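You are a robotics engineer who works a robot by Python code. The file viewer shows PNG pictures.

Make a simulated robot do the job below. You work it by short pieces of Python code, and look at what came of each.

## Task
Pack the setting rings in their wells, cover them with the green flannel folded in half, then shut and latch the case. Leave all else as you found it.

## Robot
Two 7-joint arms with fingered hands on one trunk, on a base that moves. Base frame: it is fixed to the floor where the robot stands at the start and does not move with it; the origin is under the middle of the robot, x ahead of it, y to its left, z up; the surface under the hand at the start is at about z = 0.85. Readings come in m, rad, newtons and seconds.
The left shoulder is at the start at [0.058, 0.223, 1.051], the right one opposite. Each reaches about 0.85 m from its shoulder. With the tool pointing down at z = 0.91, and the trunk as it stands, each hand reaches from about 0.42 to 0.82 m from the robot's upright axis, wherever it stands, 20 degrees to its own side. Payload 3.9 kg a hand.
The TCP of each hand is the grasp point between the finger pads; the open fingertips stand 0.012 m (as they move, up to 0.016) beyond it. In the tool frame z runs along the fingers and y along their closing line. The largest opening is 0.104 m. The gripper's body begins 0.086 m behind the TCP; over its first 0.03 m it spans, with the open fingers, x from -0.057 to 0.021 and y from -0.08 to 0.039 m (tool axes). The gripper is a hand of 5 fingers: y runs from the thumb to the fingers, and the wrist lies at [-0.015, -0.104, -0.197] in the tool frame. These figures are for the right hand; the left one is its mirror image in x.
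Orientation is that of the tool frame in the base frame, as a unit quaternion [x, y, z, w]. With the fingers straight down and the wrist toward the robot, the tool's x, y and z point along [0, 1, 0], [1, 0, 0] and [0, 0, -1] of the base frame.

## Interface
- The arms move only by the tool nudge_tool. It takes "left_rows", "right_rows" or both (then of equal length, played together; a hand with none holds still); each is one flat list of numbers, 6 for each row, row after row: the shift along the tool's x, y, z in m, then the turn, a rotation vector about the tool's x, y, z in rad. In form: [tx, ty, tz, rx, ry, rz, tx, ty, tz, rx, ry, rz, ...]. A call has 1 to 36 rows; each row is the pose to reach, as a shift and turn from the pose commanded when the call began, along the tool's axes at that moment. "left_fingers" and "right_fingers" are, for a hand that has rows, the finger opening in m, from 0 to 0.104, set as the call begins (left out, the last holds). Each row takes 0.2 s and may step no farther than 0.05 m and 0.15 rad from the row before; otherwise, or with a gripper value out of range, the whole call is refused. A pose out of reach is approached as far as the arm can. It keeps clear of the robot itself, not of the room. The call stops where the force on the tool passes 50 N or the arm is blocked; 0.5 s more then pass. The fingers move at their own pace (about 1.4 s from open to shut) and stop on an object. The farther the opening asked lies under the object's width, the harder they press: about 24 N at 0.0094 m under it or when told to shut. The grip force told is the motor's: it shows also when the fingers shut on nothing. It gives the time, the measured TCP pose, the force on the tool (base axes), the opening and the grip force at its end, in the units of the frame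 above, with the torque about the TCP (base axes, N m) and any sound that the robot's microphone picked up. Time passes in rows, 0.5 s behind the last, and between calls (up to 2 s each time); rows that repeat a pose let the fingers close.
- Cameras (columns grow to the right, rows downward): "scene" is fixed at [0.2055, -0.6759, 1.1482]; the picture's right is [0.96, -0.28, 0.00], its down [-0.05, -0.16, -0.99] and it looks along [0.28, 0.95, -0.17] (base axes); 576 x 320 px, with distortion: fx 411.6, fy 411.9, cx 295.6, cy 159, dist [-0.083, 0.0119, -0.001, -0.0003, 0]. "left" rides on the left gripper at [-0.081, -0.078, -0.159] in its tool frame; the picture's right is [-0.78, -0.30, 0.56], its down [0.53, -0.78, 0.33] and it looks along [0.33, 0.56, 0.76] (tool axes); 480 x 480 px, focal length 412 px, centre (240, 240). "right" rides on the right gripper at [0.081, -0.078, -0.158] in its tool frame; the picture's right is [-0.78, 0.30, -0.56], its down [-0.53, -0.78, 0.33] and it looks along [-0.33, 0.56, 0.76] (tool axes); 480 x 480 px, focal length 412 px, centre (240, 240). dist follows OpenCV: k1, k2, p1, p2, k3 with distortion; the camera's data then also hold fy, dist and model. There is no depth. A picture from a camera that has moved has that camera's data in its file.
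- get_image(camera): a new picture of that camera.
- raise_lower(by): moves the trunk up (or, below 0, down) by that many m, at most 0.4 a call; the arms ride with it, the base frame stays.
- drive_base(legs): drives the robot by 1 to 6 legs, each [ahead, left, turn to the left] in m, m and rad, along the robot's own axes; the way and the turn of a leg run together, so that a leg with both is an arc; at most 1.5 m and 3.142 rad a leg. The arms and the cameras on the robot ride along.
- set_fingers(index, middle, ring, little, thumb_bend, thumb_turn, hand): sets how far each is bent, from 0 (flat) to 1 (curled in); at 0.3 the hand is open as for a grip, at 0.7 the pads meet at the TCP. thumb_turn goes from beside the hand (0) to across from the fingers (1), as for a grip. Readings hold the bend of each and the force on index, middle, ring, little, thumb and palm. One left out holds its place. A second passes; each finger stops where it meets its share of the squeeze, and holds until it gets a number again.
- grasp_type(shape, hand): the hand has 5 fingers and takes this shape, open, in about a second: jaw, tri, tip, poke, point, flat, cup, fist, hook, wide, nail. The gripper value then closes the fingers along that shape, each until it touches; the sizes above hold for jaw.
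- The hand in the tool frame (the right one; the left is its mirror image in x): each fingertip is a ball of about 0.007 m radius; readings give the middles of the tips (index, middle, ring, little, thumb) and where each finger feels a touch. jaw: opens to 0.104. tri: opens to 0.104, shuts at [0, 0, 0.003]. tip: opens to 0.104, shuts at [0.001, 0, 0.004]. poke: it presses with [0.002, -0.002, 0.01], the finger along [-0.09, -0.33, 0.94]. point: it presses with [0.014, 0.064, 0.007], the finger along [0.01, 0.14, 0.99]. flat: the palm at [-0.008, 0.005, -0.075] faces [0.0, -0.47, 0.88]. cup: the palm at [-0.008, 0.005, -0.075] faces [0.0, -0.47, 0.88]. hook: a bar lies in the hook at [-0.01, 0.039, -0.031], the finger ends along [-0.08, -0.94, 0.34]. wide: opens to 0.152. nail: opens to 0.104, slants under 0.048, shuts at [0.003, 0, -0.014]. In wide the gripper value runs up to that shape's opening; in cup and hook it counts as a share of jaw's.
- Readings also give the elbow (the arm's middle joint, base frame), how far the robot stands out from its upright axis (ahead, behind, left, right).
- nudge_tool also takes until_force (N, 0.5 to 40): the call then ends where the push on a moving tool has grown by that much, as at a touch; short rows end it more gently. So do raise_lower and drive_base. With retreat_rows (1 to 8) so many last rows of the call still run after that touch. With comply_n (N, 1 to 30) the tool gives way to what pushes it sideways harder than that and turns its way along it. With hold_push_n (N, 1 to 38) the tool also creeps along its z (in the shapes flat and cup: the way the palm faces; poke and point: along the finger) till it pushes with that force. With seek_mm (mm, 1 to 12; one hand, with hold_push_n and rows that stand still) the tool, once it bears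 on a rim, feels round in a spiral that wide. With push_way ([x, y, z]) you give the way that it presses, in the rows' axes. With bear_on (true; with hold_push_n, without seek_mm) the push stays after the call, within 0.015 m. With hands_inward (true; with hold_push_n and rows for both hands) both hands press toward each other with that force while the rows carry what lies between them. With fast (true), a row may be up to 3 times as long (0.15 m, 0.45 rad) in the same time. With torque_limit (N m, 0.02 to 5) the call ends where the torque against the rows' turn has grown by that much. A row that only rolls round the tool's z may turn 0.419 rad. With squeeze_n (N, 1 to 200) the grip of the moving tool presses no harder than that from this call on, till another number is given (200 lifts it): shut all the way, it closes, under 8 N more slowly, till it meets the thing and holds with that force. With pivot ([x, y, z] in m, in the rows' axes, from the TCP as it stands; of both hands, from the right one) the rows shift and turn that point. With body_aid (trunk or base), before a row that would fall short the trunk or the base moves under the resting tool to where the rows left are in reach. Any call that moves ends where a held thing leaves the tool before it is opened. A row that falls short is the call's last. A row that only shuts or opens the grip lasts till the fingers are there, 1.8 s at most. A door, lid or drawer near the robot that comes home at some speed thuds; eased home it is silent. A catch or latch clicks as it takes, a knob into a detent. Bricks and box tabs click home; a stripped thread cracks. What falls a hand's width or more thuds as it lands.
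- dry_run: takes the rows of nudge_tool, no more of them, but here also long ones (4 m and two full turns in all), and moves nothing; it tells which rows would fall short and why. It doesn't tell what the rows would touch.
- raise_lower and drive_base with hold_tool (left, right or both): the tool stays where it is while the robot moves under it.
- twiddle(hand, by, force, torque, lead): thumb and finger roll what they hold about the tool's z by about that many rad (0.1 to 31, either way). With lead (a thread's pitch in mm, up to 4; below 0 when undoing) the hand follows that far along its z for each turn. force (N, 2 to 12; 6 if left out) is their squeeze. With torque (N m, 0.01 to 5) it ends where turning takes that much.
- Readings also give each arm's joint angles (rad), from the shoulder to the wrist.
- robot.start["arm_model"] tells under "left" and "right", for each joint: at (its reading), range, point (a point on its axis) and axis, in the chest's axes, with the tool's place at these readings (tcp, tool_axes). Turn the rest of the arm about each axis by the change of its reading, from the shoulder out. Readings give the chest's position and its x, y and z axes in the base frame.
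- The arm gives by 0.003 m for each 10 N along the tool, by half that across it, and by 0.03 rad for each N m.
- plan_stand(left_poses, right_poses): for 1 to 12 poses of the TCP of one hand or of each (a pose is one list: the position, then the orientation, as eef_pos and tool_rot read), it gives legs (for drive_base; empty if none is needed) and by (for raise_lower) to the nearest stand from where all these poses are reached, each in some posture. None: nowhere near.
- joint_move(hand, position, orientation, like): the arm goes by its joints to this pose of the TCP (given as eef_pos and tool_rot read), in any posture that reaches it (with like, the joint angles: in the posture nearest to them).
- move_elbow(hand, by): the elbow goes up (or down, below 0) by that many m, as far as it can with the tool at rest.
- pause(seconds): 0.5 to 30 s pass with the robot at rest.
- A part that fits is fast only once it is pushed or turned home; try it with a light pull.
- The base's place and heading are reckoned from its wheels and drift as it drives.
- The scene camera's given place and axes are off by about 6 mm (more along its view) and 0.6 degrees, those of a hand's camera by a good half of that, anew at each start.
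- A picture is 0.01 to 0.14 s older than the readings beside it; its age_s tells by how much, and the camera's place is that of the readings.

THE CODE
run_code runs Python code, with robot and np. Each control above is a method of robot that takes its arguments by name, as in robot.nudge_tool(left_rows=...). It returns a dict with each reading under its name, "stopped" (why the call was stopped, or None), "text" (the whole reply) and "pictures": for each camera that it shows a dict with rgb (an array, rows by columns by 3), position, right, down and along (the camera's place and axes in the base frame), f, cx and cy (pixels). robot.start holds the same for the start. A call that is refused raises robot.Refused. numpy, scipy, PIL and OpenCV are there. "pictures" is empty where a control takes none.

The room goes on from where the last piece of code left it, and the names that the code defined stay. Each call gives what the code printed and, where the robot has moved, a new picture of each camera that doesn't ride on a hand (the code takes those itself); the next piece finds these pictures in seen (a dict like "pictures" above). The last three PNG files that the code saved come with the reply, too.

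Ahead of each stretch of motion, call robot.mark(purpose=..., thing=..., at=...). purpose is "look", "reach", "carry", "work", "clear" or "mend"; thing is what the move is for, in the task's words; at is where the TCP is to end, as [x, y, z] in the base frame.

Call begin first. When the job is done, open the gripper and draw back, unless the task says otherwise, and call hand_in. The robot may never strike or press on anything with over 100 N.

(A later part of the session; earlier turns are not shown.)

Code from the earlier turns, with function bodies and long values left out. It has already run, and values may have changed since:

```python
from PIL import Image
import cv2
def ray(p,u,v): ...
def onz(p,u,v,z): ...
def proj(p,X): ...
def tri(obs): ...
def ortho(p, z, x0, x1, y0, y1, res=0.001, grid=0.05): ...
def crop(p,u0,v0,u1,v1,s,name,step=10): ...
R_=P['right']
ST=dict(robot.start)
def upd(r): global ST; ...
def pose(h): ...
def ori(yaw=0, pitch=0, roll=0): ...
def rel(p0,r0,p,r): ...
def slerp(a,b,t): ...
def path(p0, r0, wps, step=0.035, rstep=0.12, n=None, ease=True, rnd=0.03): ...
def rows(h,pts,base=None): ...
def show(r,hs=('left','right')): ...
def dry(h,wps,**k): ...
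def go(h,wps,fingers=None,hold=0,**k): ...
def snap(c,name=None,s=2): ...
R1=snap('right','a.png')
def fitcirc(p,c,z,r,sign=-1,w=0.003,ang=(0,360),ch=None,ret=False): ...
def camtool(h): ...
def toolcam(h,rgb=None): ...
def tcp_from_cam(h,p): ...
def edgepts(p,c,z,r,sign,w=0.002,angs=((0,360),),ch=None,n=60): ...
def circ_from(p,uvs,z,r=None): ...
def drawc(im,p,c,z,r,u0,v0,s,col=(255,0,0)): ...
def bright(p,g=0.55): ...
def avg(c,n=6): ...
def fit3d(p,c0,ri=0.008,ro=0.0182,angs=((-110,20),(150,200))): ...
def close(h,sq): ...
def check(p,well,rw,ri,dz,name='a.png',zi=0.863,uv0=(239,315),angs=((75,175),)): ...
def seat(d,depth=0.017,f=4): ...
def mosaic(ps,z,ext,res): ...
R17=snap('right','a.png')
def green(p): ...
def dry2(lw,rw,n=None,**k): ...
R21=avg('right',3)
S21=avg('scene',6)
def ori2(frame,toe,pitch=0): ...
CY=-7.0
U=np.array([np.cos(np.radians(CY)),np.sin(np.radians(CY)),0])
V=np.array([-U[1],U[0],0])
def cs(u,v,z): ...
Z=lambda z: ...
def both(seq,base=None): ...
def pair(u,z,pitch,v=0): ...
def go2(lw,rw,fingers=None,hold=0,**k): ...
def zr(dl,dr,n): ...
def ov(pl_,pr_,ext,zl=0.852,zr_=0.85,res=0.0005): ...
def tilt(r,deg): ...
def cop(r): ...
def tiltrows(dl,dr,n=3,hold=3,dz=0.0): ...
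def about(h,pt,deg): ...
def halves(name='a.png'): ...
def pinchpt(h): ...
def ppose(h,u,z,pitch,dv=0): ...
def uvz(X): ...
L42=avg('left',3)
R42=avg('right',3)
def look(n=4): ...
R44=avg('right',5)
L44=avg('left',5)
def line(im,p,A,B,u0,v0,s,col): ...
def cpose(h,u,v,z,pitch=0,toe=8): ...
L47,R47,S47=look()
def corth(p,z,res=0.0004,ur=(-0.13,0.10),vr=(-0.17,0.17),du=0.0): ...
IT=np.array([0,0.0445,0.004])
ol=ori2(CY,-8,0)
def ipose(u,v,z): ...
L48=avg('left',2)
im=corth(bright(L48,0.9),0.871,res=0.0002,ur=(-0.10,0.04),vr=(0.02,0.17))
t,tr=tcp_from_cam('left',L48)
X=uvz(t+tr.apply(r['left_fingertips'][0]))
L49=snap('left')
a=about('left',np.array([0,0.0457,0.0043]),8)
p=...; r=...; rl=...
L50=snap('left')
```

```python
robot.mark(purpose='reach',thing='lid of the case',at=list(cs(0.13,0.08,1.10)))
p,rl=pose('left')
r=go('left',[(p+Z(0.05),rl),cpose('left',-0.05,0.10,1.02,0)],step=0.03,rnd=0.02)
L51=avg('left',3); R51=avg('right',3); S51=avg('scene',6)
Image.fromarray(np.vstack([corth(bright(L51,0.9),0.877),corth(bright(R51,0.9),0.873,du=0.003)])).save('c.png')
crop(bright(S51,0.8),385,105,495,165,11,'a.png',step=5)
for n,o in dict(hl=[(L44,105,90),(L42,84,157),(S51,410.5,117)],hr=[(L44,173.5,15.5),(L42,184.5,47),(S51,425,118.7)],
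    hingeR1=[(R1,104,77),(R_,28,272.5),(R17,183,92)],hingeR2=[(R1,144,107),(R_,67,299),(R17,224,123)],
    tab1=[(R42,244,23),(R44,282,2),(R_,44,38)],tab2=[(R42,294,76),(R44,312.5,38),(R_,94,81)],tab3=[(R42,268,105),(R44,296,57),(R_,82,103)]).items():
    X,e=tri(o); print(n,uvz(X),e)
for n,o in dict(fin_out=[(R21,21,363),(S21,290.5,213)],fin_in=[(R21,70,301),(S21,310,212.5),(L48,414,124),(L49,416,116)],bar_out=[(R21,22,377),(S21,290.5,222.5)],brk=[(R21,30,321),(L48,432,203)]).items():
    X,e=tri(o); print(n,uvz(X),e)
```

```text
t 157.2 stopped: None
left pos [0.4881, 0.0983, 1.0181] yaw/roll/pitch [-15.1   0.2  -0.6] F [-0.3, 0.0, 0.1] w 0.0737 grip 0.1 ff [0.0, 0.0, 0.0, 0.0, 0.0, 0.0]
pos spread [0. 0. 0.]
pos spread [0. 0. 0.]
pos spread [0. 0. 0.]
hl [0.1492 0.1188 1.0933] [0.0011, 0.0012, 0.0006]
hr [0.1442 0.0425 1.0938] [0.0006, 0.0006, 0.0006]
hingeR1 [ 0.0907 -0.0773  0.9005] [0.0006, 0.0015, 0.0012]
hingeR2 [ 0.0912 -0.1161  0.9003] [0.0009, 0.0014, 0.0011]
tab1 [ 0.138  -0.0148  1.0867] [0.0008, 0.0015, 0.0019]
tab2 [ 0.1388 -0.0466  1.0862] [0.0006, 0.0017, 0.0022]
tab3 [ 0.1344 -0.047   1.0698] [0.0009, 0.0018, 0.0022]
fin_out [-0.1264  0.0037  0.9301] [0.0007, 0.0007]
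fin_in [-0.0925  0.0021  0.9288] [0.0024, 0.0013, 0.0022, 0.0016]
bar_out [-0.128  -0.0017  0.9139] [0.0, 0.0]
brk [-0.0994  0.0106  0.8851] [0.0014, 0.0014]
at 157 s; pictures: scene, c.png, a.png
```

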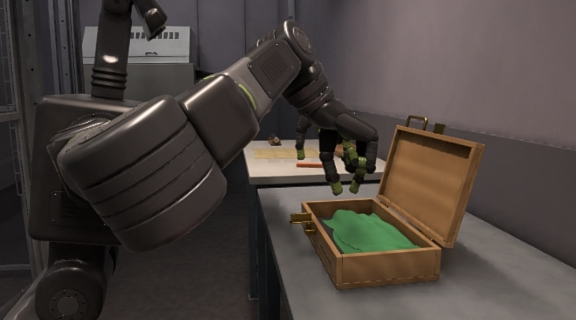

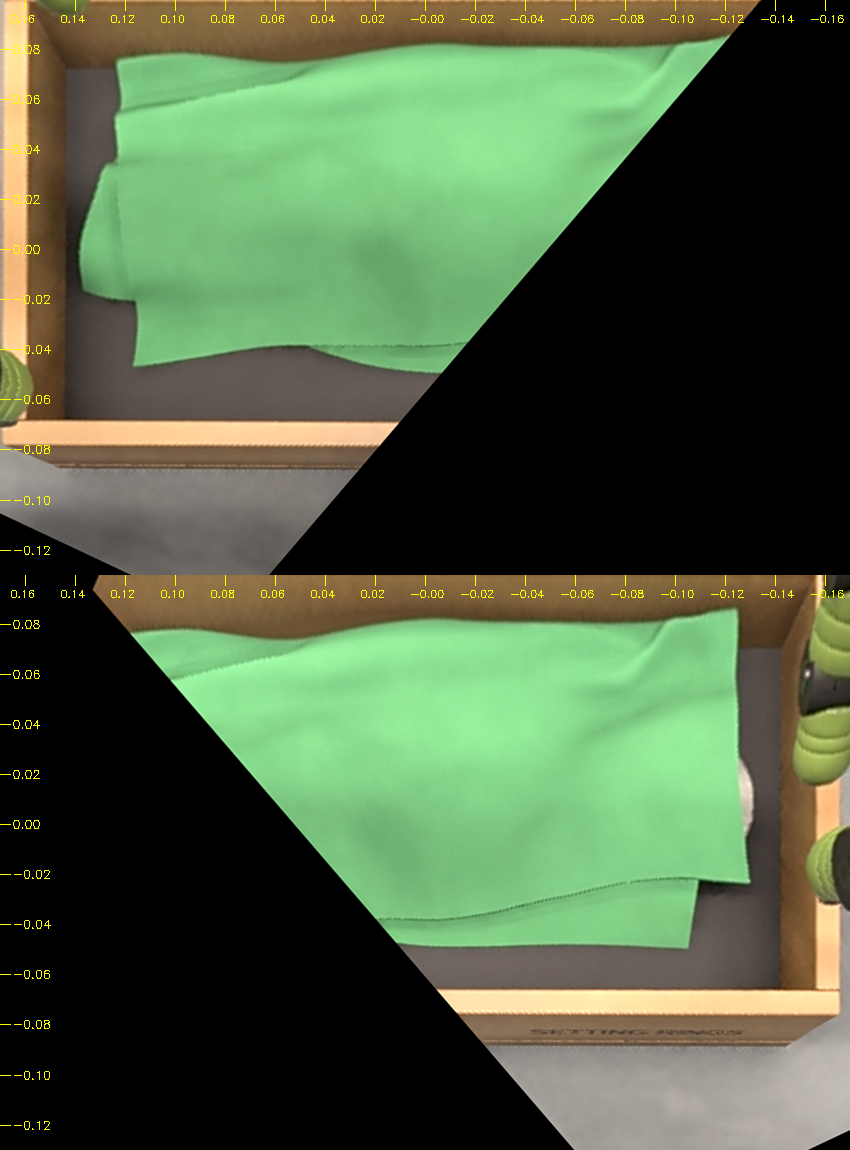

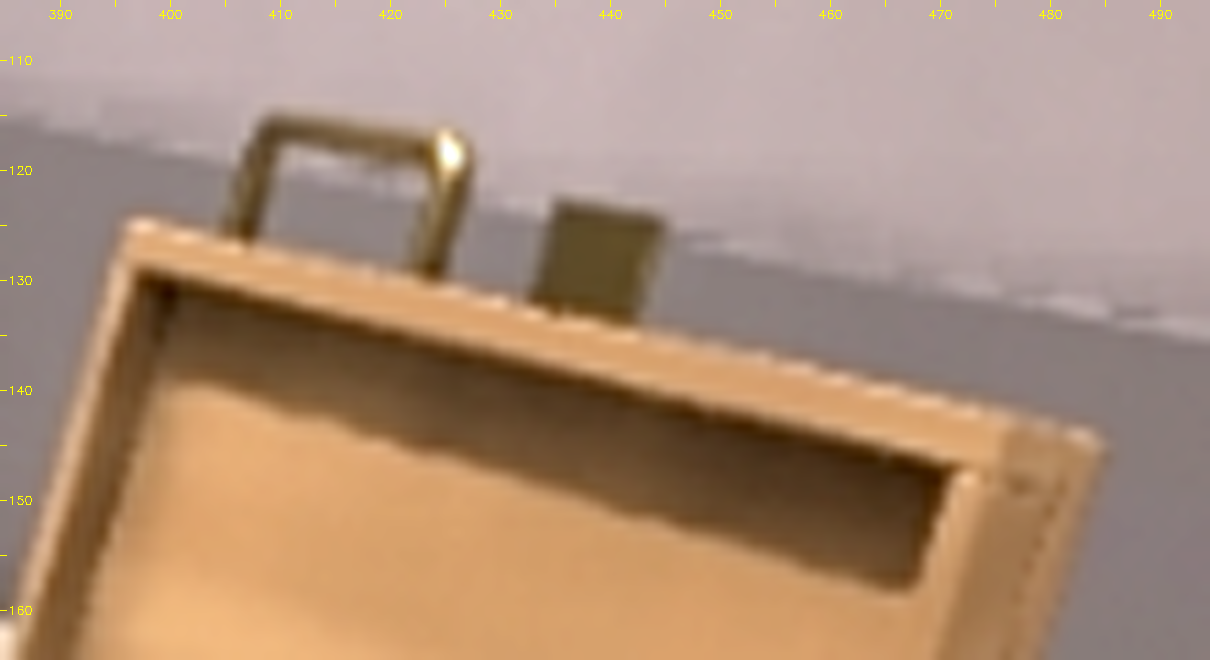

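```python
robot.mark(purpose='mend',thing='green flannel',at=list(cs(-0.082,-0.10,0.89)))
def ip(h,u,v,z):
    r_=ori2(CY,-8 if h=='left' else 8,-10); return (cs(u,v,z)-r_.apply(IT),r_)
lw=[ip('left',-0.037,0.108,0.94),ip('left',-0.037,0.108,0.887)]; rw_=[ip('right',-0.039,-0.098,0.94),ip('right',-0.039,-0.098,0.887)]
lr,rw=both(list(zip(lw,rw_))); t=robot.dry_run(left_rows=lr,right_rows=rw)['text']; print(t)
assert 'every row' in t
r=go2(lw,rw_,fingers=0.075,step=0.022,rnd=0.015)
def hov():
    ims=[]
    for h,zc,vr,du in[('left',0.871,(0.03,0.17),0),('right',0.866,(-0.17,-0.03),0.003)]:
        p=avg(h,2); im=corth(bright(p,0.9),zc,res=0.0002,ur=(-0.08,0.04),vr=vr,du=du)
        X=uvz(pose(h)[0]+pose(h)[1].apply(ST[h+'_fingertips'][0])); print(h,X)
        cv2.circle(im,(int((vr[1]-X[1])/0.0002),int((0.04-X[0])/0.0002)),35,(255,0,0),1); ims.append(im[:600,:700])
    Image.fromarray(np.hstack(ims)).save('a.png')
hov()
```

```text
every row is in reach
left fingertips at the last pose, as now bent (base frame): [[0.501, 0.105, 0.886], [0.465, 0.126, 0.944], [0.468, 0.142, 0.952], [0.471, 0.153, 0.959], [0.415, 0.128, 0.902]]
right fingertips at the last pose, as now bent (base frame): [[0.443, -0.098, 0.892], [0.435, -0.109, 0.945], [0.434, -0.125, 0.953], [0.434, -0.137, 0.96], [0.416, -0.099, 0.898]]
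t 159.2 stopped: None
left pos [0.4583, 0.1167, 0.8961] yaw/roll/pitch [-15.   -1.6  -9.6] F [-0.2, -0.3, 0.3] w 0.0736 grip 0.0 ff [0.0, 0.1, 0.0, 0.0, 0.1, 0.1]
right pos [0.4319, -0.0979, 0.8978] yaw/roll/pitch [ 0.9  1.6 -9.8] F [-0.1, -0.2, -0.2] w 0.078 grip 0.0 ff [0.1, 0.1, 0.0, 0.1, 0.0, 0.1]
pos spread [0. 0. 0.]
left [-0.0372  0.1089  0.885 ]
pos spread [0. 0. 0.]
right [-0.0386 -0.0944  0.886 ]
at 159 s; pictures: scene, a.png
```

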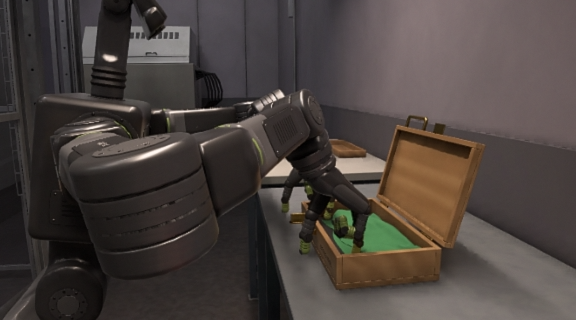

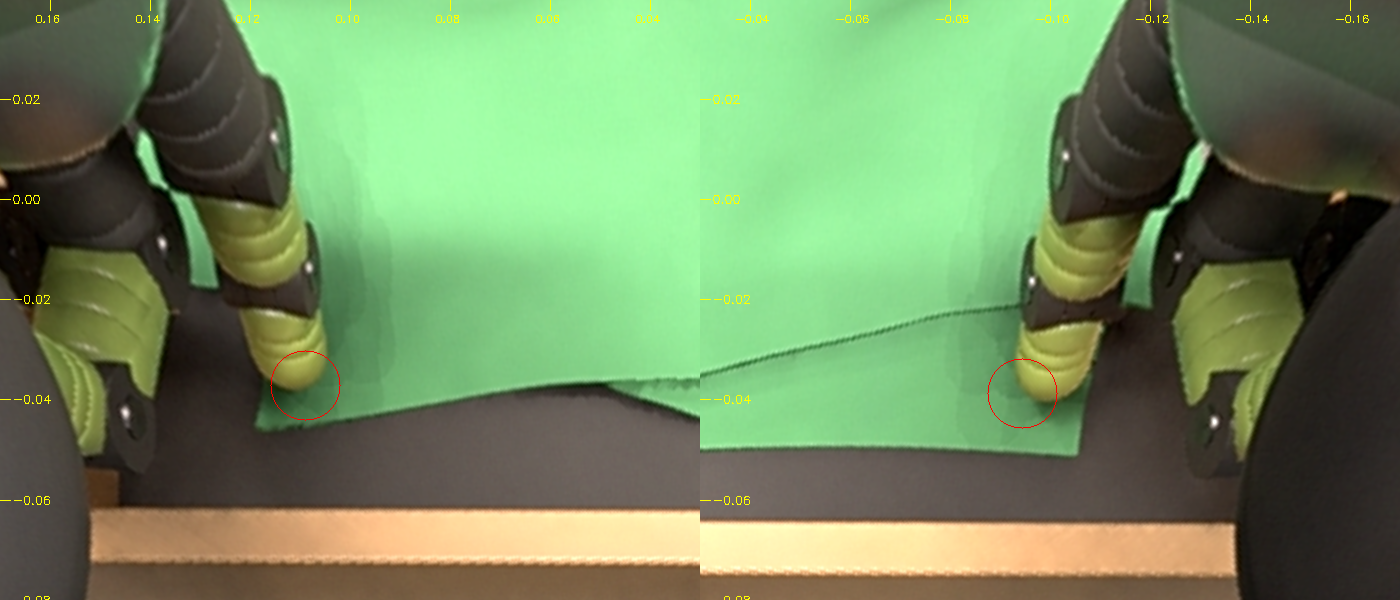

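```python
robot.mark(purpose='work',thing='green flannel',at=list(cs(-0.085,-0.118,0.89)))
pl,rl=pose('left');pr,rr=pose('right')
r=go2([(pl-Z(0.006),rl)],[(pr-0.002*U-0.002*V-Z(0.007),rr)],n=2,hold=4,hold_push_n=2.5); print(r['left_mean force'],r['right_mean force'])
for h in('left','right'): print(h,uvz(pose(h)[0]+pose(h)[1].apply(ST[h+'_fingertips'][0])))
ok=r['stopped'] is None and min(r['left_wrist_force'][2],r['right_wrist_force'][2])>0.8 and max(r['left_finger forces'][1:]+r['right_finger forces'][1:])<0.6
print(ok)
if ok:
    pl,rl=pose('left');pr,rr=pose('right')
    r=go2([(pl+0.005*V-0.003*U,rl)],[(pr-0.018*V,rr)],n=6,hold_push_n=2.5)
    for h in('left','right'): print(h,uvz(pose(h)[0]+pose(h)[1].apply(ST[h+'_fingertips'][0])))
L52,R52,S52=look()
Image.fromarray(np.vstack([corth(bright(L52,0.9),0.877),corth(bright(R52,0.9),0.873,du=0.003)])).save('c.png')
```

```text
t 161.0 stopped: None
left pos [0.4592, 0.1169, 0.8894] yaw/roll/pitch [-15.   -1.6  -9.3] F [0.7, 1.1, 4.0] w 0.0746 grip 0.0 ff [0.0, 0.1, 0.0, 0.1, 0.0, 0.0]
right pos [0.4294, -0.0994, 0.8897] yaw/roll/pitch [ 1.2  1.6 -9.6] F [0.1, 0.4, 2.0] w 0.0756 grip 0.1 ff [0.0, 0.1, 0.0, 0.1, 0.0, 0.0]
[0.61, -0.2, 3.16] [-0.29, 0.57, 2.96]
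left [-0.0376  0.1088  0.8782]
right [-0.0395 -0.0963  0.8789]
True
t 162.7 stopped: None
left pos [0.4573, 0.1218, 0.889] yaw/roll/pitch [-15.1  -1.8  -9.3] F [-0.5, -0.8, 1.4] w 0.0704 grip 0.0 ff [0.1, 0.0, 0.1, 0.0, 0.0, 0.0]
right pos [0.4268, -0.117, 0.8905] yaw/roll/pitch [ 1.1  1.6 -9.6] F [0.5, 0.3, 3.2] w 0.0787 grip 0.0 ff [0.0, 0.0, 0.0, 0.0, 0.0, 0.0]
left [-0.0386  0.1132  0.8791]
right [-0.0394 -0.1146  0.8791]
pos spread [0. 0. 0.]
pos spread [0. 0. 0.]
pos spread [0. 0. 0.]
at 163 s; pictures: scene, a.png, b.png, c.png
```

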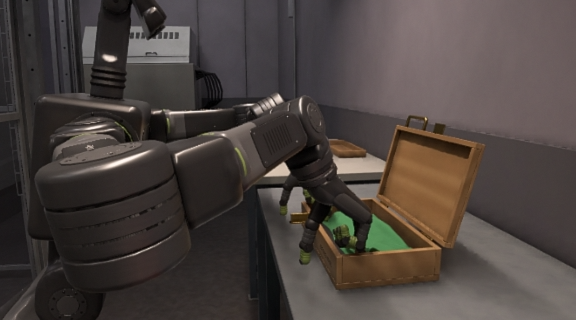

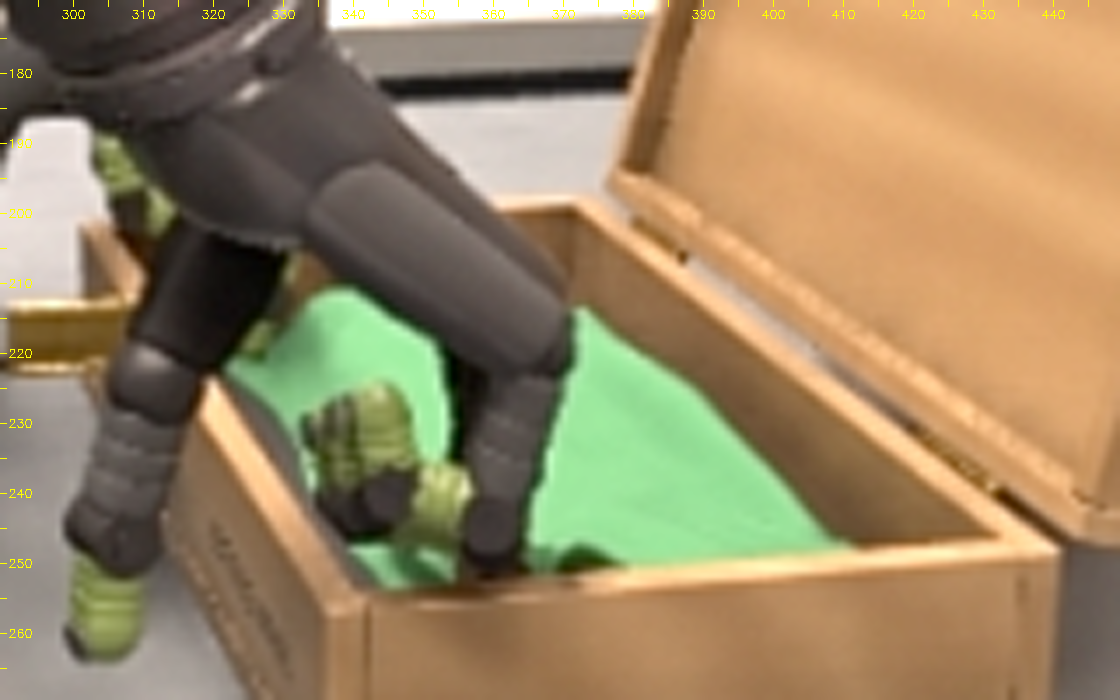

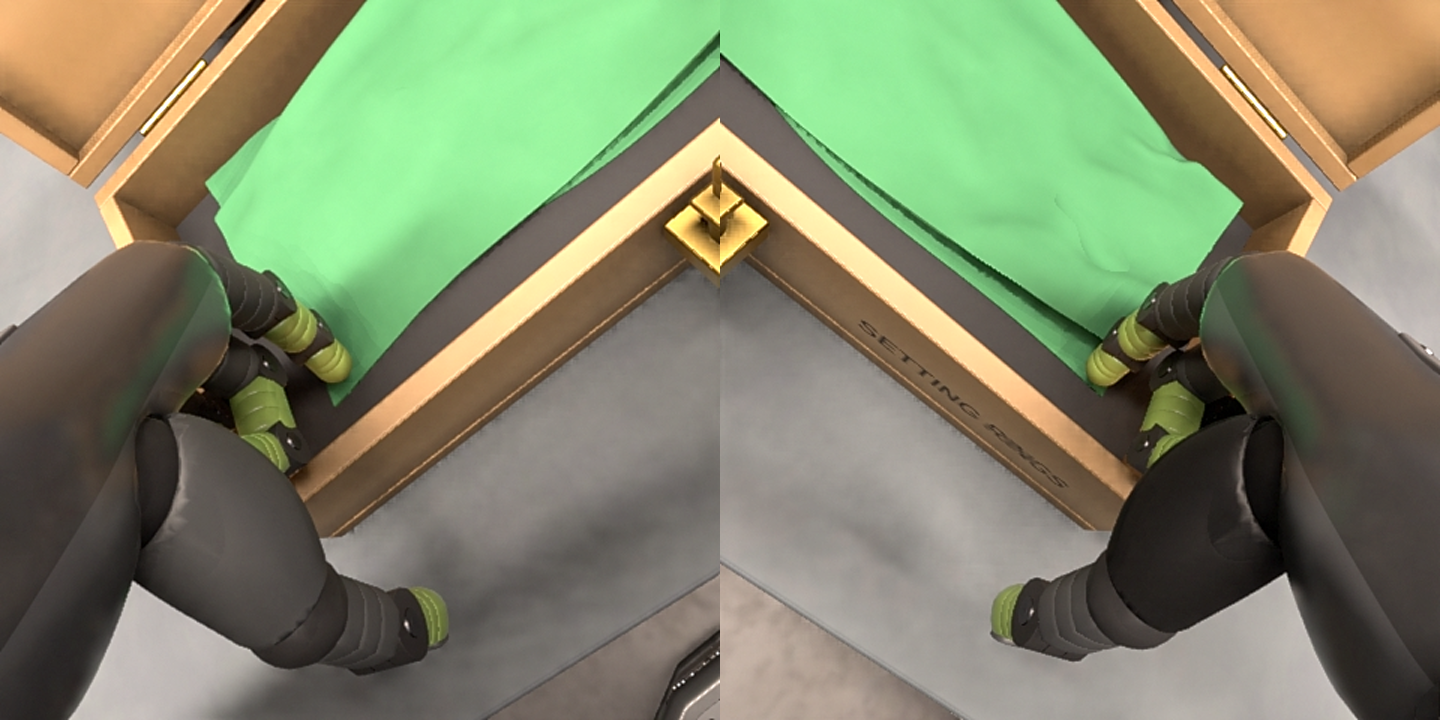

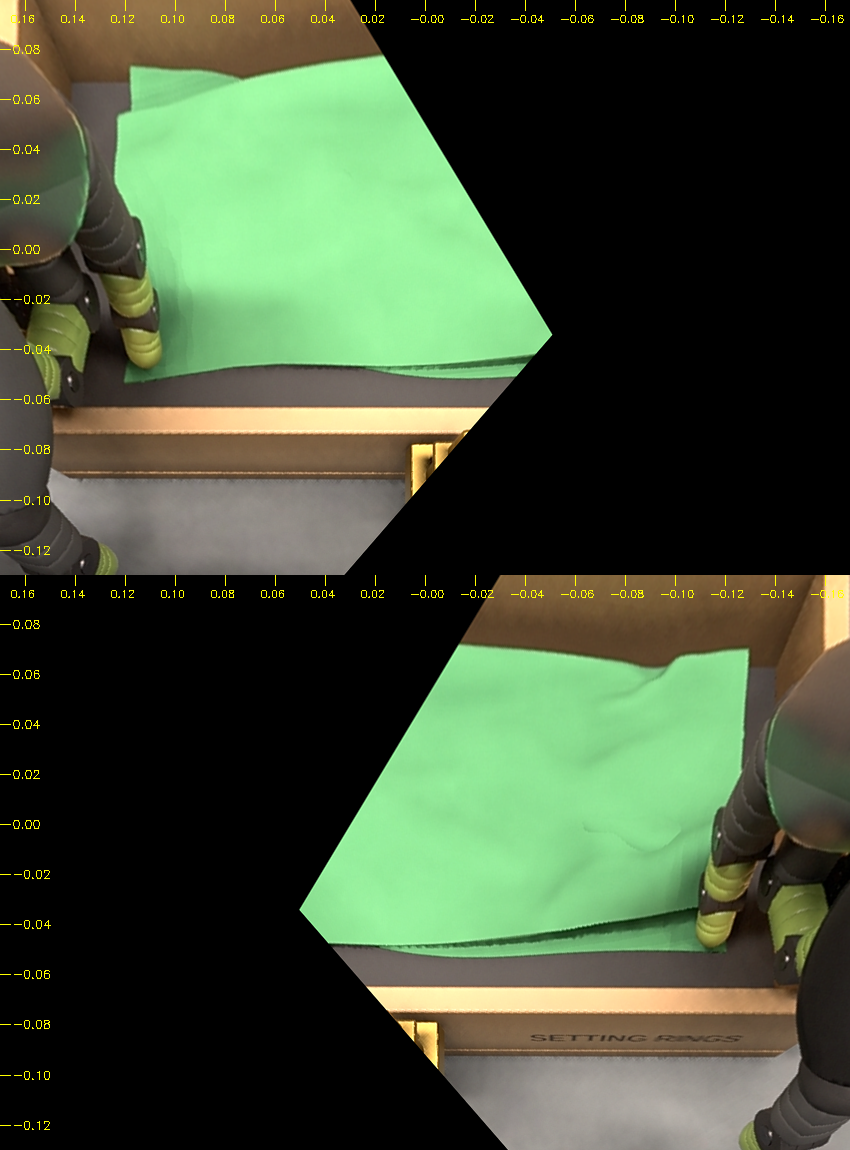

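```python
robot.mark(purpose='clear',thing='green flannel',at=list(cs(-0.06,-0.08,1.03)))
pl,rl=pose('left');pr,rr=pose('right')
r=go2([(pl+Z(0.055),rl),cpose('left',-0.075,0.15,1.02,0)],[(pr+Z(0.055),rr),cpose('right',-0.06,-0.085,1.03,0)],step=0.03,rnd=0.02)
L53,R53,S53=look()
Image.fromarray(np.vstack([corth(bright(L53,0.9),0.877),corth(bright(R53,0.9),0.873,du=0.003)])).save('c.png')
```

```text
t 164.8 stopped: None
left pos [0.4672, 0.1509, 1.0212] yaw/roll/pitch [-15.    0.1  -0.3] F [-0.2, 0.4, -0.3] w 0.0747 grip 0.1 ff [0.1, 0.0, 0.0, 0.0, 0.1, 0.1]
right pos [0.4563, -0.0834, 1.0273] yaw/roll/pitch [ 0.8 -0.1 -0.1] F [-0.1, -0.1, -0.2] w 0.0779 grip 0.1 ff [0.0, 0.0, 0.1, 0.0, 0.0, 0.1]
pos spread [0. 0. 0.]
pos spread [0. 0. 0.]
pos spread [0. 0. 0.]
at 165 s; pictures: scene, a.png, b.png, c.png
```

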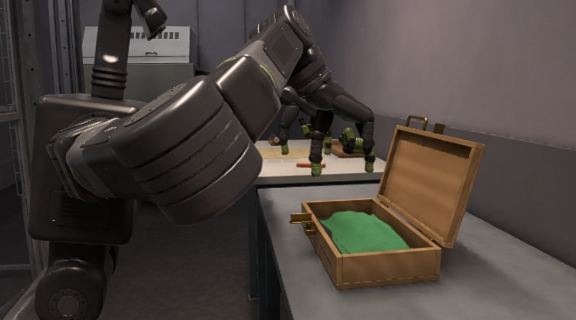

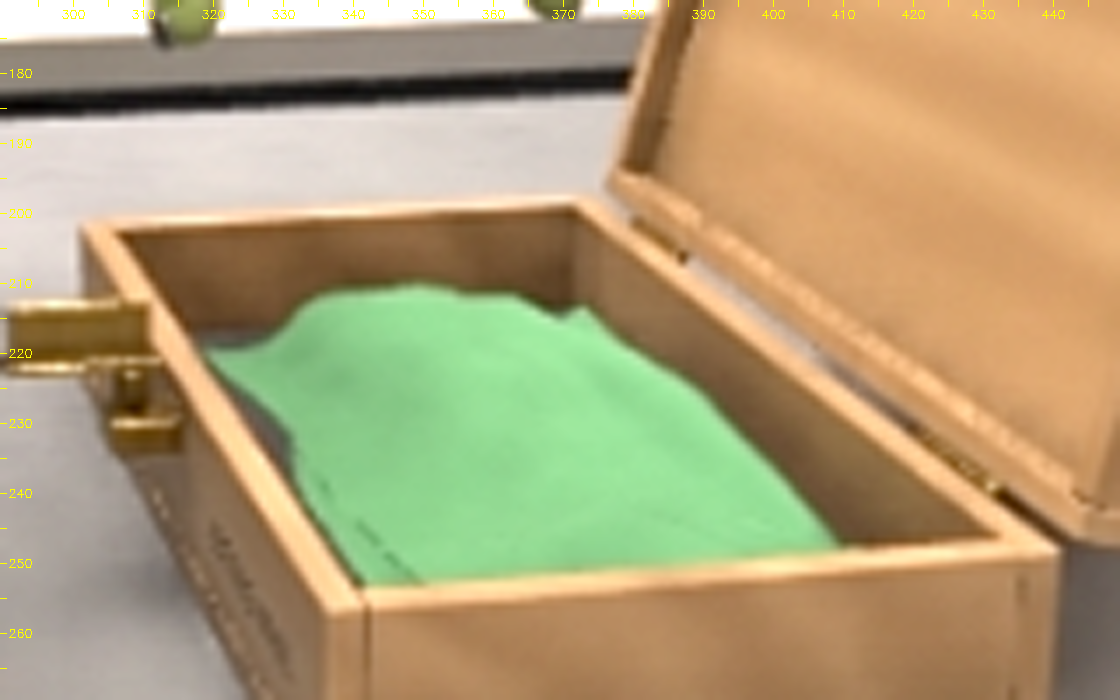

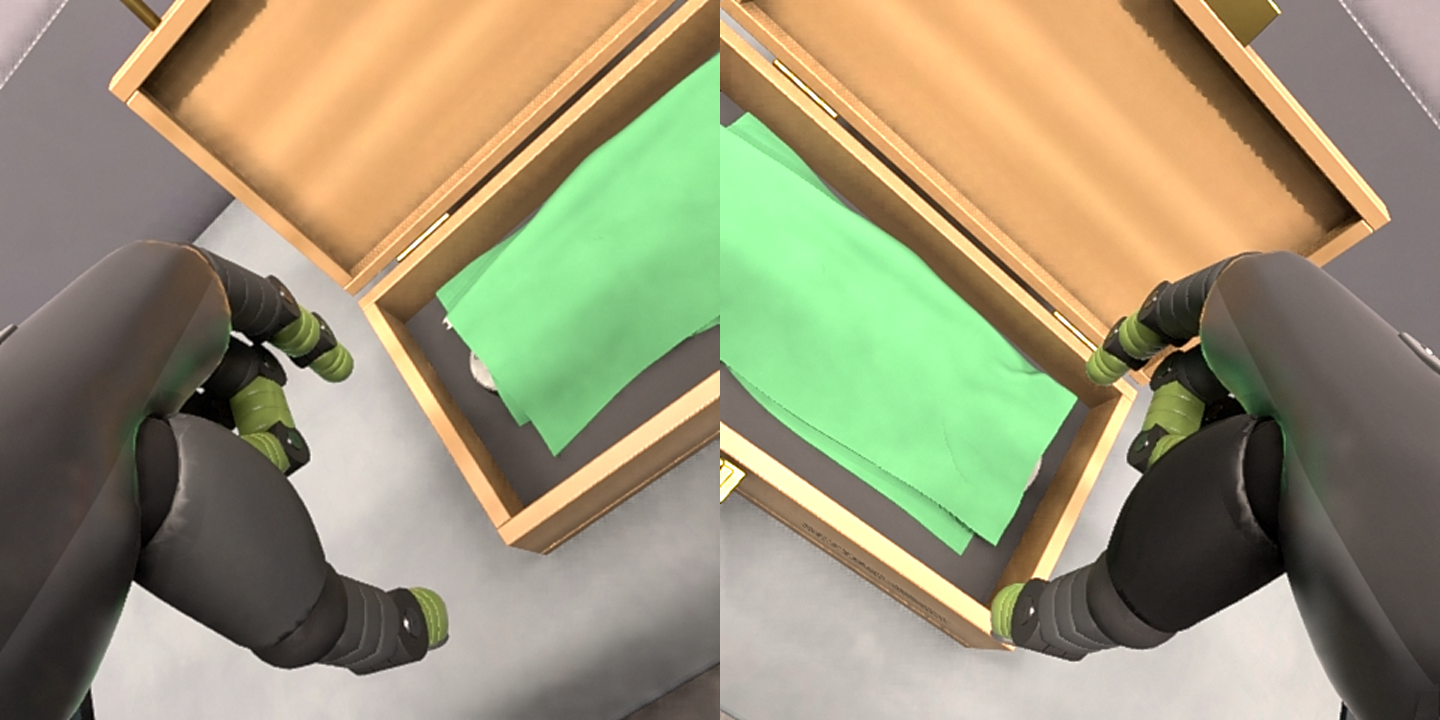

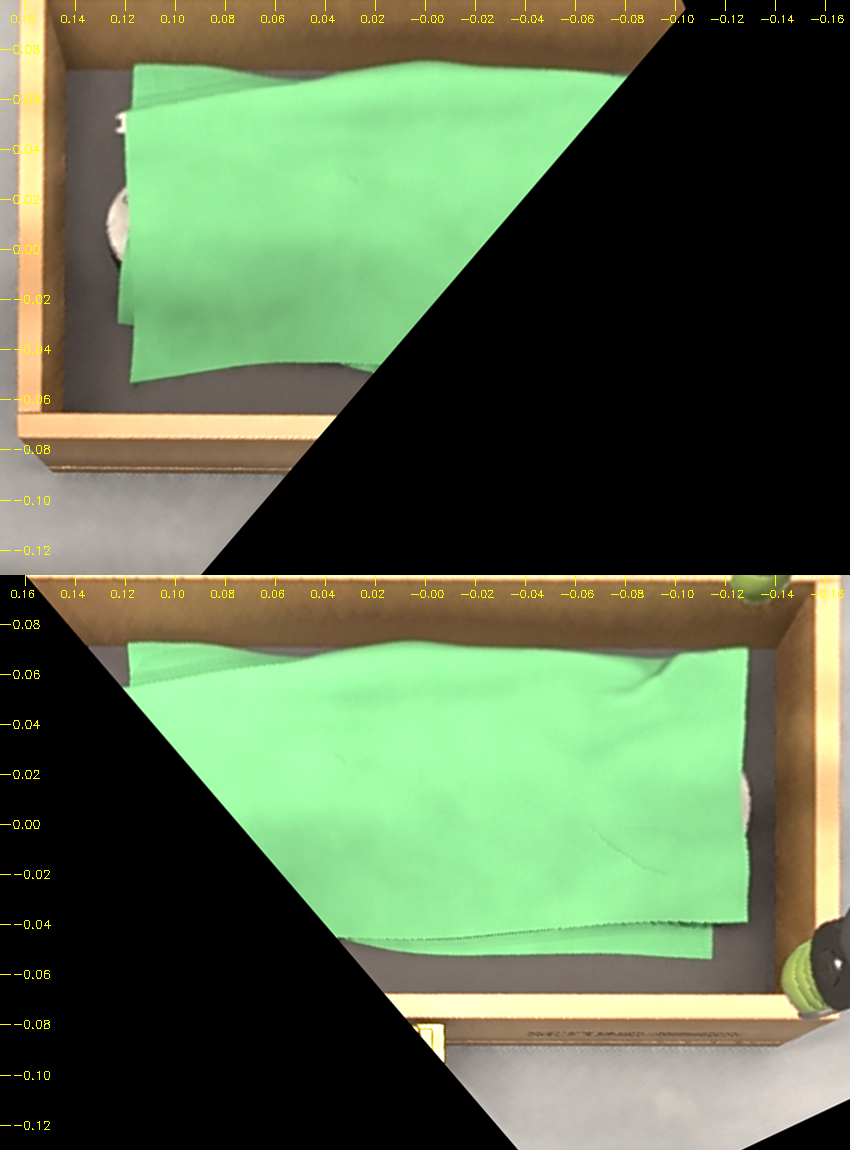

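```python
robot.mark(purpose='work',thing='green flannel',at=list(cs(-0.022,0.112,0.899)))
o_=ori2(CY,-8,-8); IT2=np.array([0,0.017,0.004])
r=go('left',[(cs(-0.0065,0.105,0.945)-o_.apply(IT2),o_),(cs(-0.0065,0.105,0.901)-o_.apply(IT2),o_)],fingers=0.02,step=0.022,rnd=0.015)
p=avg('left',2); im=corth(bright(p,0.9),0.883,res=0.0002,ur=(-0.06,0.06),vr=(0.03,0.17))
X=uvz(pose('left')[0]+pose('left')[1].apply(ST['left_fingertips'][0])); print(X)
cv2.circle(im,(int((0.17-X[1])/0.0002),int((0.06-X[0])/0.0002)),35,(255,0,0),1)
for rad in(0.008,0.0185): cv2.circle(im,(int((0.17-0.1085)/0.0002),int((0.06-0.0065)/0.0002)),int(rad/0.0002),(0,0,255),1)
Image.fromarray(im).save('a.png')
```

```text
t 167.0 stopped: None
left pos [0.5146, 0.1025, 0.9041] yaw/roll/pitch [-14.9  -1.   -8. ] F [-0.7, -0.4, -0.1] w 0.0174 grip 0.0 ff [0.0, 0.0, 0.0, 0.0, 0.0, 0.0]
pos spread [0. 0. 0.]
[-0.0068  0.1045  0.8972]
at 167 s; pictures: scene, a.png
```

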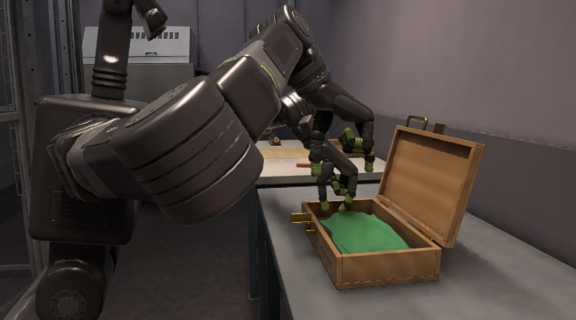

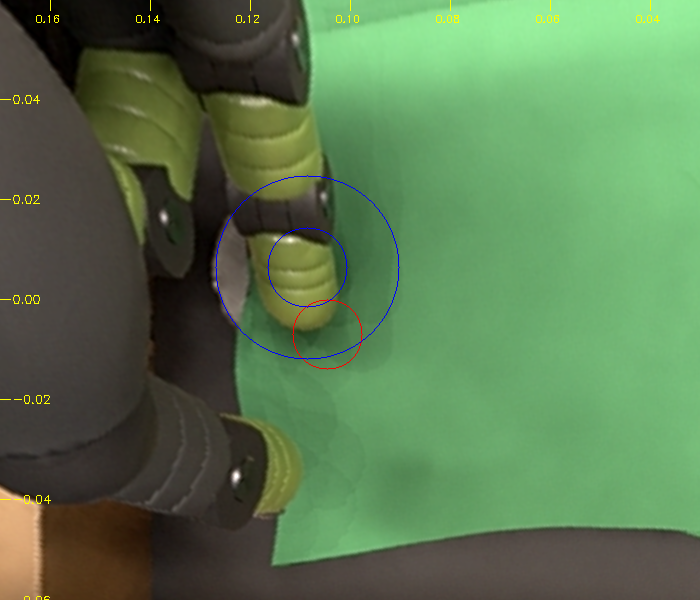

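```python
p,rl=pose('left')
r=go('left',[(p-Z(0.003),rl)],n=1,hold=4,hold_push_n=2); print(r['left_mean force'],uvz(pose('left')[0]+pose('left')[1].apply(ST['left_fingertips'][0])))
if r['stopped'] is None and r['left_wrist_force'][2]>0.8:
    p,rl=pose('left')
    r=go('left',[(p+0.0055*V,rl)],n=3,hold_push_n=2); print(uvz(pose('left')[0]+pose('left')[1].apply(ST['left_fingertips'][0])))
pL=avg('left',2); pR=avg('right',2)
Image.fromarray(np.vstack([corth(bright(pL,0.9),0.883),corth(bright(pR,0.9),0.879,du=0.003)])).save('c.png')
```

```text
t 168.2 stopped: None
left pos [0.5153, 0.104, 0.8994] yaw/roll/pitch [-14.9  -0.9  -7.8] F [-0.5, 0.1, 1.9] w 0.0174 grip 0.0 ff [0.0, 0.0, 0.0, 0.0, 0.0, 0.0]
[-0.04, 0.04, 0.3] [-0.0063  0.1061  0.8926]
t 169.4 stopped: None
left pos [0.5151, 0.1079, 0.9006] yaw/roll/pitch [-14.9  -0.9  -7.8] F [0.6, 0.2, 1.2] w 0.0193 grip 0.1 ff [0.0, 0.0, 0.1, 0.0, 0.0, 0.1]
[-0.007   0.1099  0.8938]
pos spread [0. 0. 0.]
pos spread [0. 0. 0.]
at 169 s; pictures: scene, c.png
```

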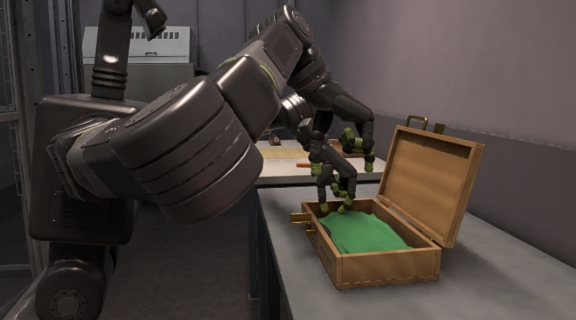

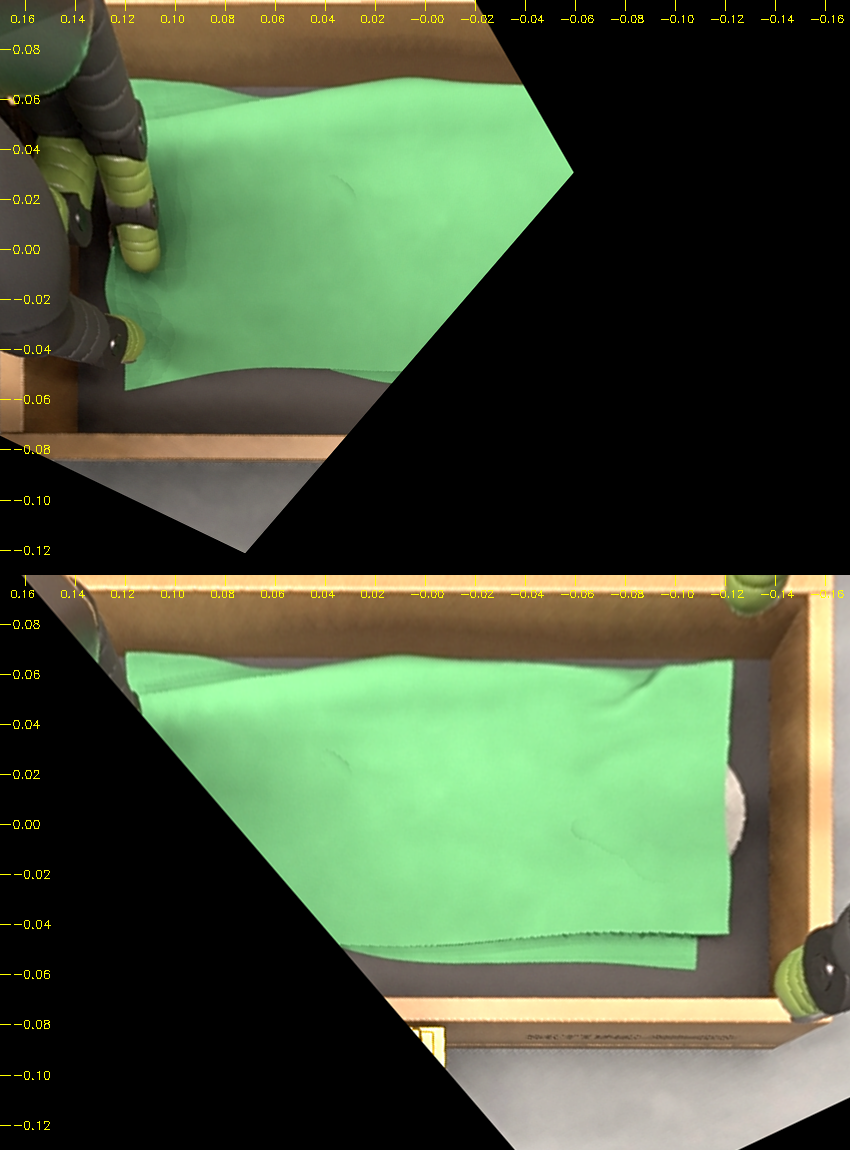

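```python
import inspect
print(pose('left')); print(pose('right'))
look()
```

```text
(array([0.5151, 0.1079, 0.9006]), Rotation.from_matrix(array([[ 0.2576,  0.9567, -0.1356],
                            [ 0.9661, -0.2574,  0.0193],
                            [-0.0165, -0.1359, -0.9906]])))
(array([ 0.456 , -0.083 ,  1.0273]), Rotation.from_matrix(array([[-0.017 ,  0.9999, -0.0014],
                            [ 0.9999,  0.017 , -0.0014],
                            [-0.0014, -0.0014, -1.    ]])))
pos spread [0. 0. 0.]
pos spread [0. 0. 0.]
pos spread [0. 0. 0.]
at 169 s; pictures: a.png, b.png
```

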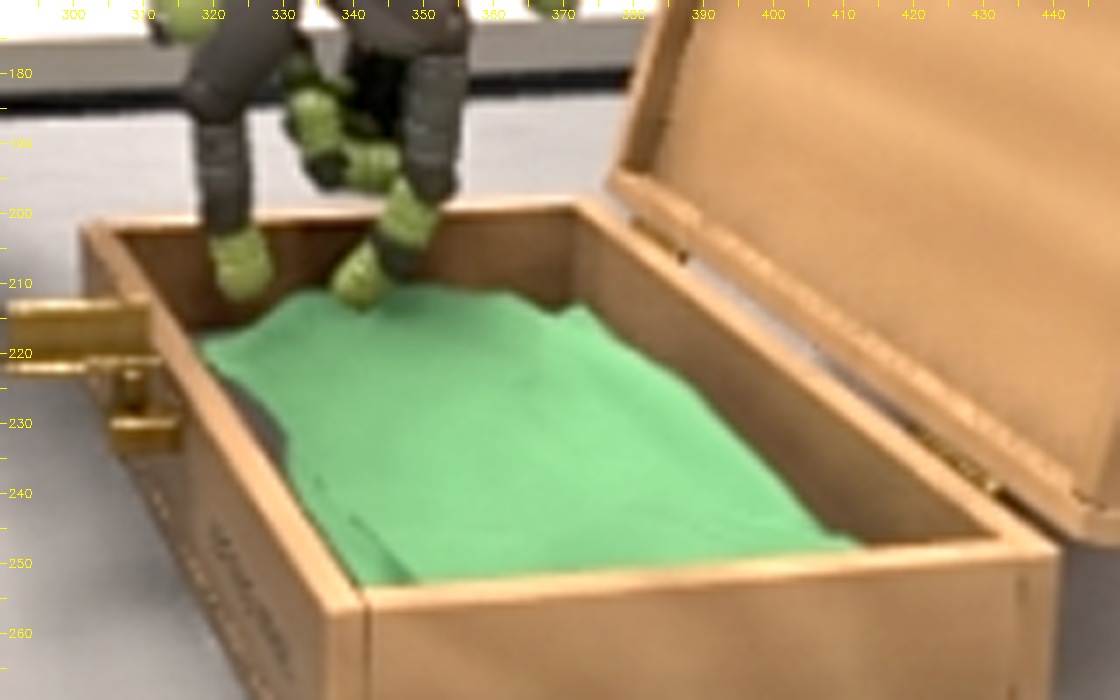

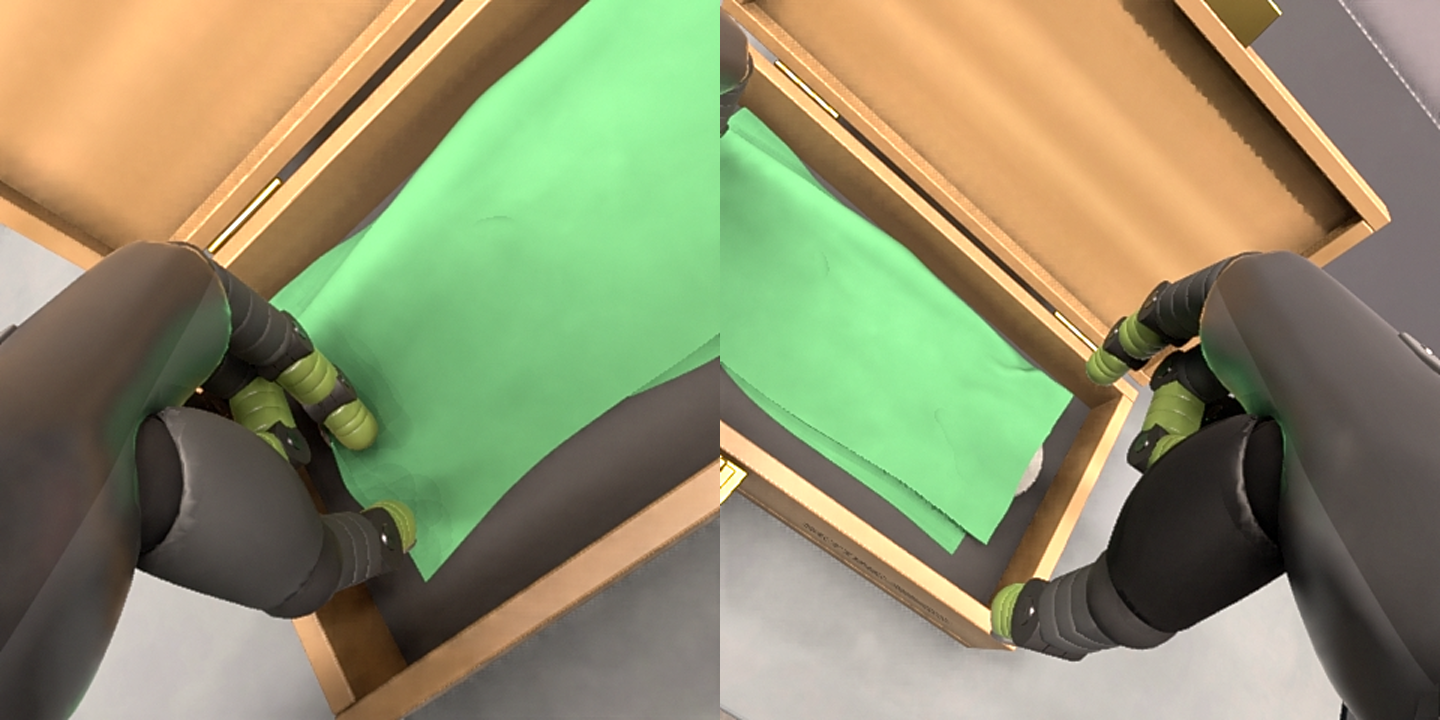

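```python
HU,HZ=0.088,0.904
BR=np.hypot(0.146-HU,1.095-HZ); A0=np.degrees(np.arctan2(1.095-HZ,-(0.146-HU))); A1=np.degrees(np.arctan2(0.012,0.199))
print(BR,A0,A1)
def bar(a): return HU-BR*np.cos(np.radians(a)), HZ+BR*np.sin(np.radians(a))
BT=np.array([0,0,-0.007])   # bar centre in the tool frame
def lidpose(a,pitch,v=0.081,toe=0):
    u,z=bar(a); R_=ori2(CY,toe,pitch); return (cs(u,v,z)-R_.apply(BT),R_)
for toe in (0,10):
  for pe in (10,15,20):
    seq=[(cs(0.146,0.081,1.135),ori2(CY,toe,0))]+[lidpose(a,pe*(A0-a)/(A0-A1),toe=toe) for a in np.linspace(A0,A1,12)]
    print(toe,pe,robot.dry_run(right_rows=rows('right',seq))['text'][:600])
print(ST.keys() if hasattr(ST,'keys') else ST)
```

```text
0.19961212388028934 106.89169574467451 3.450843193751159
0 10 right hand would fall short: row 11, 12, 13 (row 11: the arm would meet the other arm; short by 0.028 m and 0.017 rad; another posture of the arm reaches the last pose; with body_aid the robot looks for a place from which the rows are in reach)
right fingertips at the last pose, as now bent (base frame): [[0.468, 0.08, 0.914], [0.41, 0.078, 0.955], [0.404, 0.062, 0.963], [0.4, 0.052, 0.97], [0.379, 0.091, 0.899]]
0 15 right hand would fall short: row 11, 12, 13 (row 11: the arm would meet the other arm; short by 0.032 m and 0.017 rad; another posture of the arm reaches the last pose; with body_aid the robot looks for a place from which the rows are in reach)
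right fingertips at the last pose, as now bent (base frame): [[0.468, 0.08, 0.918], [0.407, 0.078, 0.954], [0.4, 0.063, 0.961], [0.396, 0.052, 0.968], [0.381, 0.091, 0.895]]
0 20 right hand would fall short: row 11, 12, 13 (row 11: the arm would meet the other arm; short by 0.033 m and 0.035 rad; the last pose is in reach with the trunk moved by 0.05 m; with body_aid the robot looks for a place from which the rows are in reach)
right fingertips at the last pose, as now bent (base frame): [[0.468, 0.08, 0.922], [0.404, 0.079, 0.953], [0.396, 0.063, 0.959], [0.392, 0.053, 0.966], [0.383, 0.09, 0.892]]
10 10 right hand would fall short: row 10, 11, 12, 13 (row 10: the arm would meet the other arm; short by 0.009 m and 0.0 rad; another posture of the arm reaches the last pose; with body_aid the robot looks for a place from which the rows are in reach)
right fingertips at the last pose, as now bent (base frame): [[0.468, 0.088, 0.914], [0.412, 0.077, 0.956], [0.408, 0.061, 0.964], [0.407, 0.05, 0.971], [0.379, 0.083, 0.899]]
10 15 right hand would fall short: row 10, 11, 12, 13 (row 10: the arm would meet the other arm; short by 0.012 m and 0.017 rad; the last pose is in reach with the trunk moved by 0.05 m; with body_aid the robot looks for a place from which the rows are in reach)
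right fingertips at the last pose, as now bent (base frame): [[0.468, 0.088, 0.918], [0.408, 0.077, 0.955], [0.404, 0.062, 0.963], [0.402, 0.051, 0.97], [0.38, 0.083, 0.895]]
10 20 right hand would fall short: row 10, 11, 12, 13 (row 10: the arm would meet the other arm; short by 0.015 m and 0.017 rad; the last pose is in reach with the trunk moved by 0.05 m; with body_aid the robot looks for a place from which the rows are in reach)
right fingertips at the last pose, as now bent (base frame): [[0.468, 0.088, 0.922], [0.405, 0.078, 0.954], [0.4, 0.062, 0.961], [0.398, 0.051, 0.968], [0.382, 0.082, 0.892]]
dict_keys(['stopped', 'text', 'clock', 'left_eef_pos', 'left_tool_rot', 'left_wrist_force', 'left_moment', 'left_width', 'left_grip_force', 'left_shape', 'left_bend', 'left_finger forces', 'left_fingertips', 'left_joint angles', 'left_elbow', 'right_eef_pos', 'right_tool_rot', 'right_wrist_force', 'right_moment', 'right_width', 'right_grip_force', 'right_shape', 'right_bend', 'right_finger forces', 'right_fingertips', 'right_joint angles', 'right_elbow', 'trunk travel left (down, up)', 'robot x, y, heading', 'stands out', 'chest position', 'chest axes', 'pictures', 'arm_model', "right joints allow a turn about the tool's z of", 'left_mean force', 'right_mean force', 'right_touch', 'stopped in row 5 (right hand)', 'stopped in row 6 (right hand)', 'stopped in row 2 (right hand)', "left joints allow a turn about the tool's z of", 'stopped in row 8 (right hand)', 'left_touch', 'stopped in row 5 (left hand)'])
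at 169 s; pictures: scene
```

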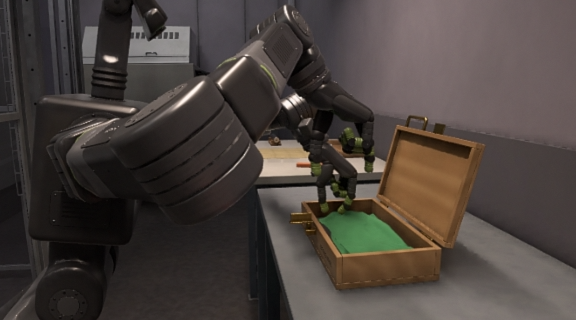

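```python
pl,rl=pose('left'); pr,rr=pose('right')
robot.mark(purpose='clear',thing='green flannel',at=[0.45,0.40,1.02])
r=go2([(pl+Z(0.065),rl)],[(pr+np.array([0.01,0,0.07]),rr)],n=4)
Ln,Rn,Sn=look()
```

```text
t 170.7 stopped: None
left pos [0.5149, 0.1101, 0.965] yaw/roll/pitch [-14.9  -1.   -8. ] F [0.1, 0.3, -0.2] w 0.02 grip 0.1 ff [0.1, 0.0, 0.1, 0.1, 0.0, 0.0]
right pos [0.4651, -0.0851, 1.0994] yaw/roll/pitch [ 0.8 -0.1 -0.1] F [0.5, 0.2, -0.9] w 0.0779 grip 0.0 ff [0.1, 0.0, 0.0, 0.0, 0.1, 0.1]
pos spread [0. 0. 0.]
pos spread [0. 0. 0.]
pos spread [0. 0. 0.]
at 171 s; pictures: scene, a.png, b.png
```

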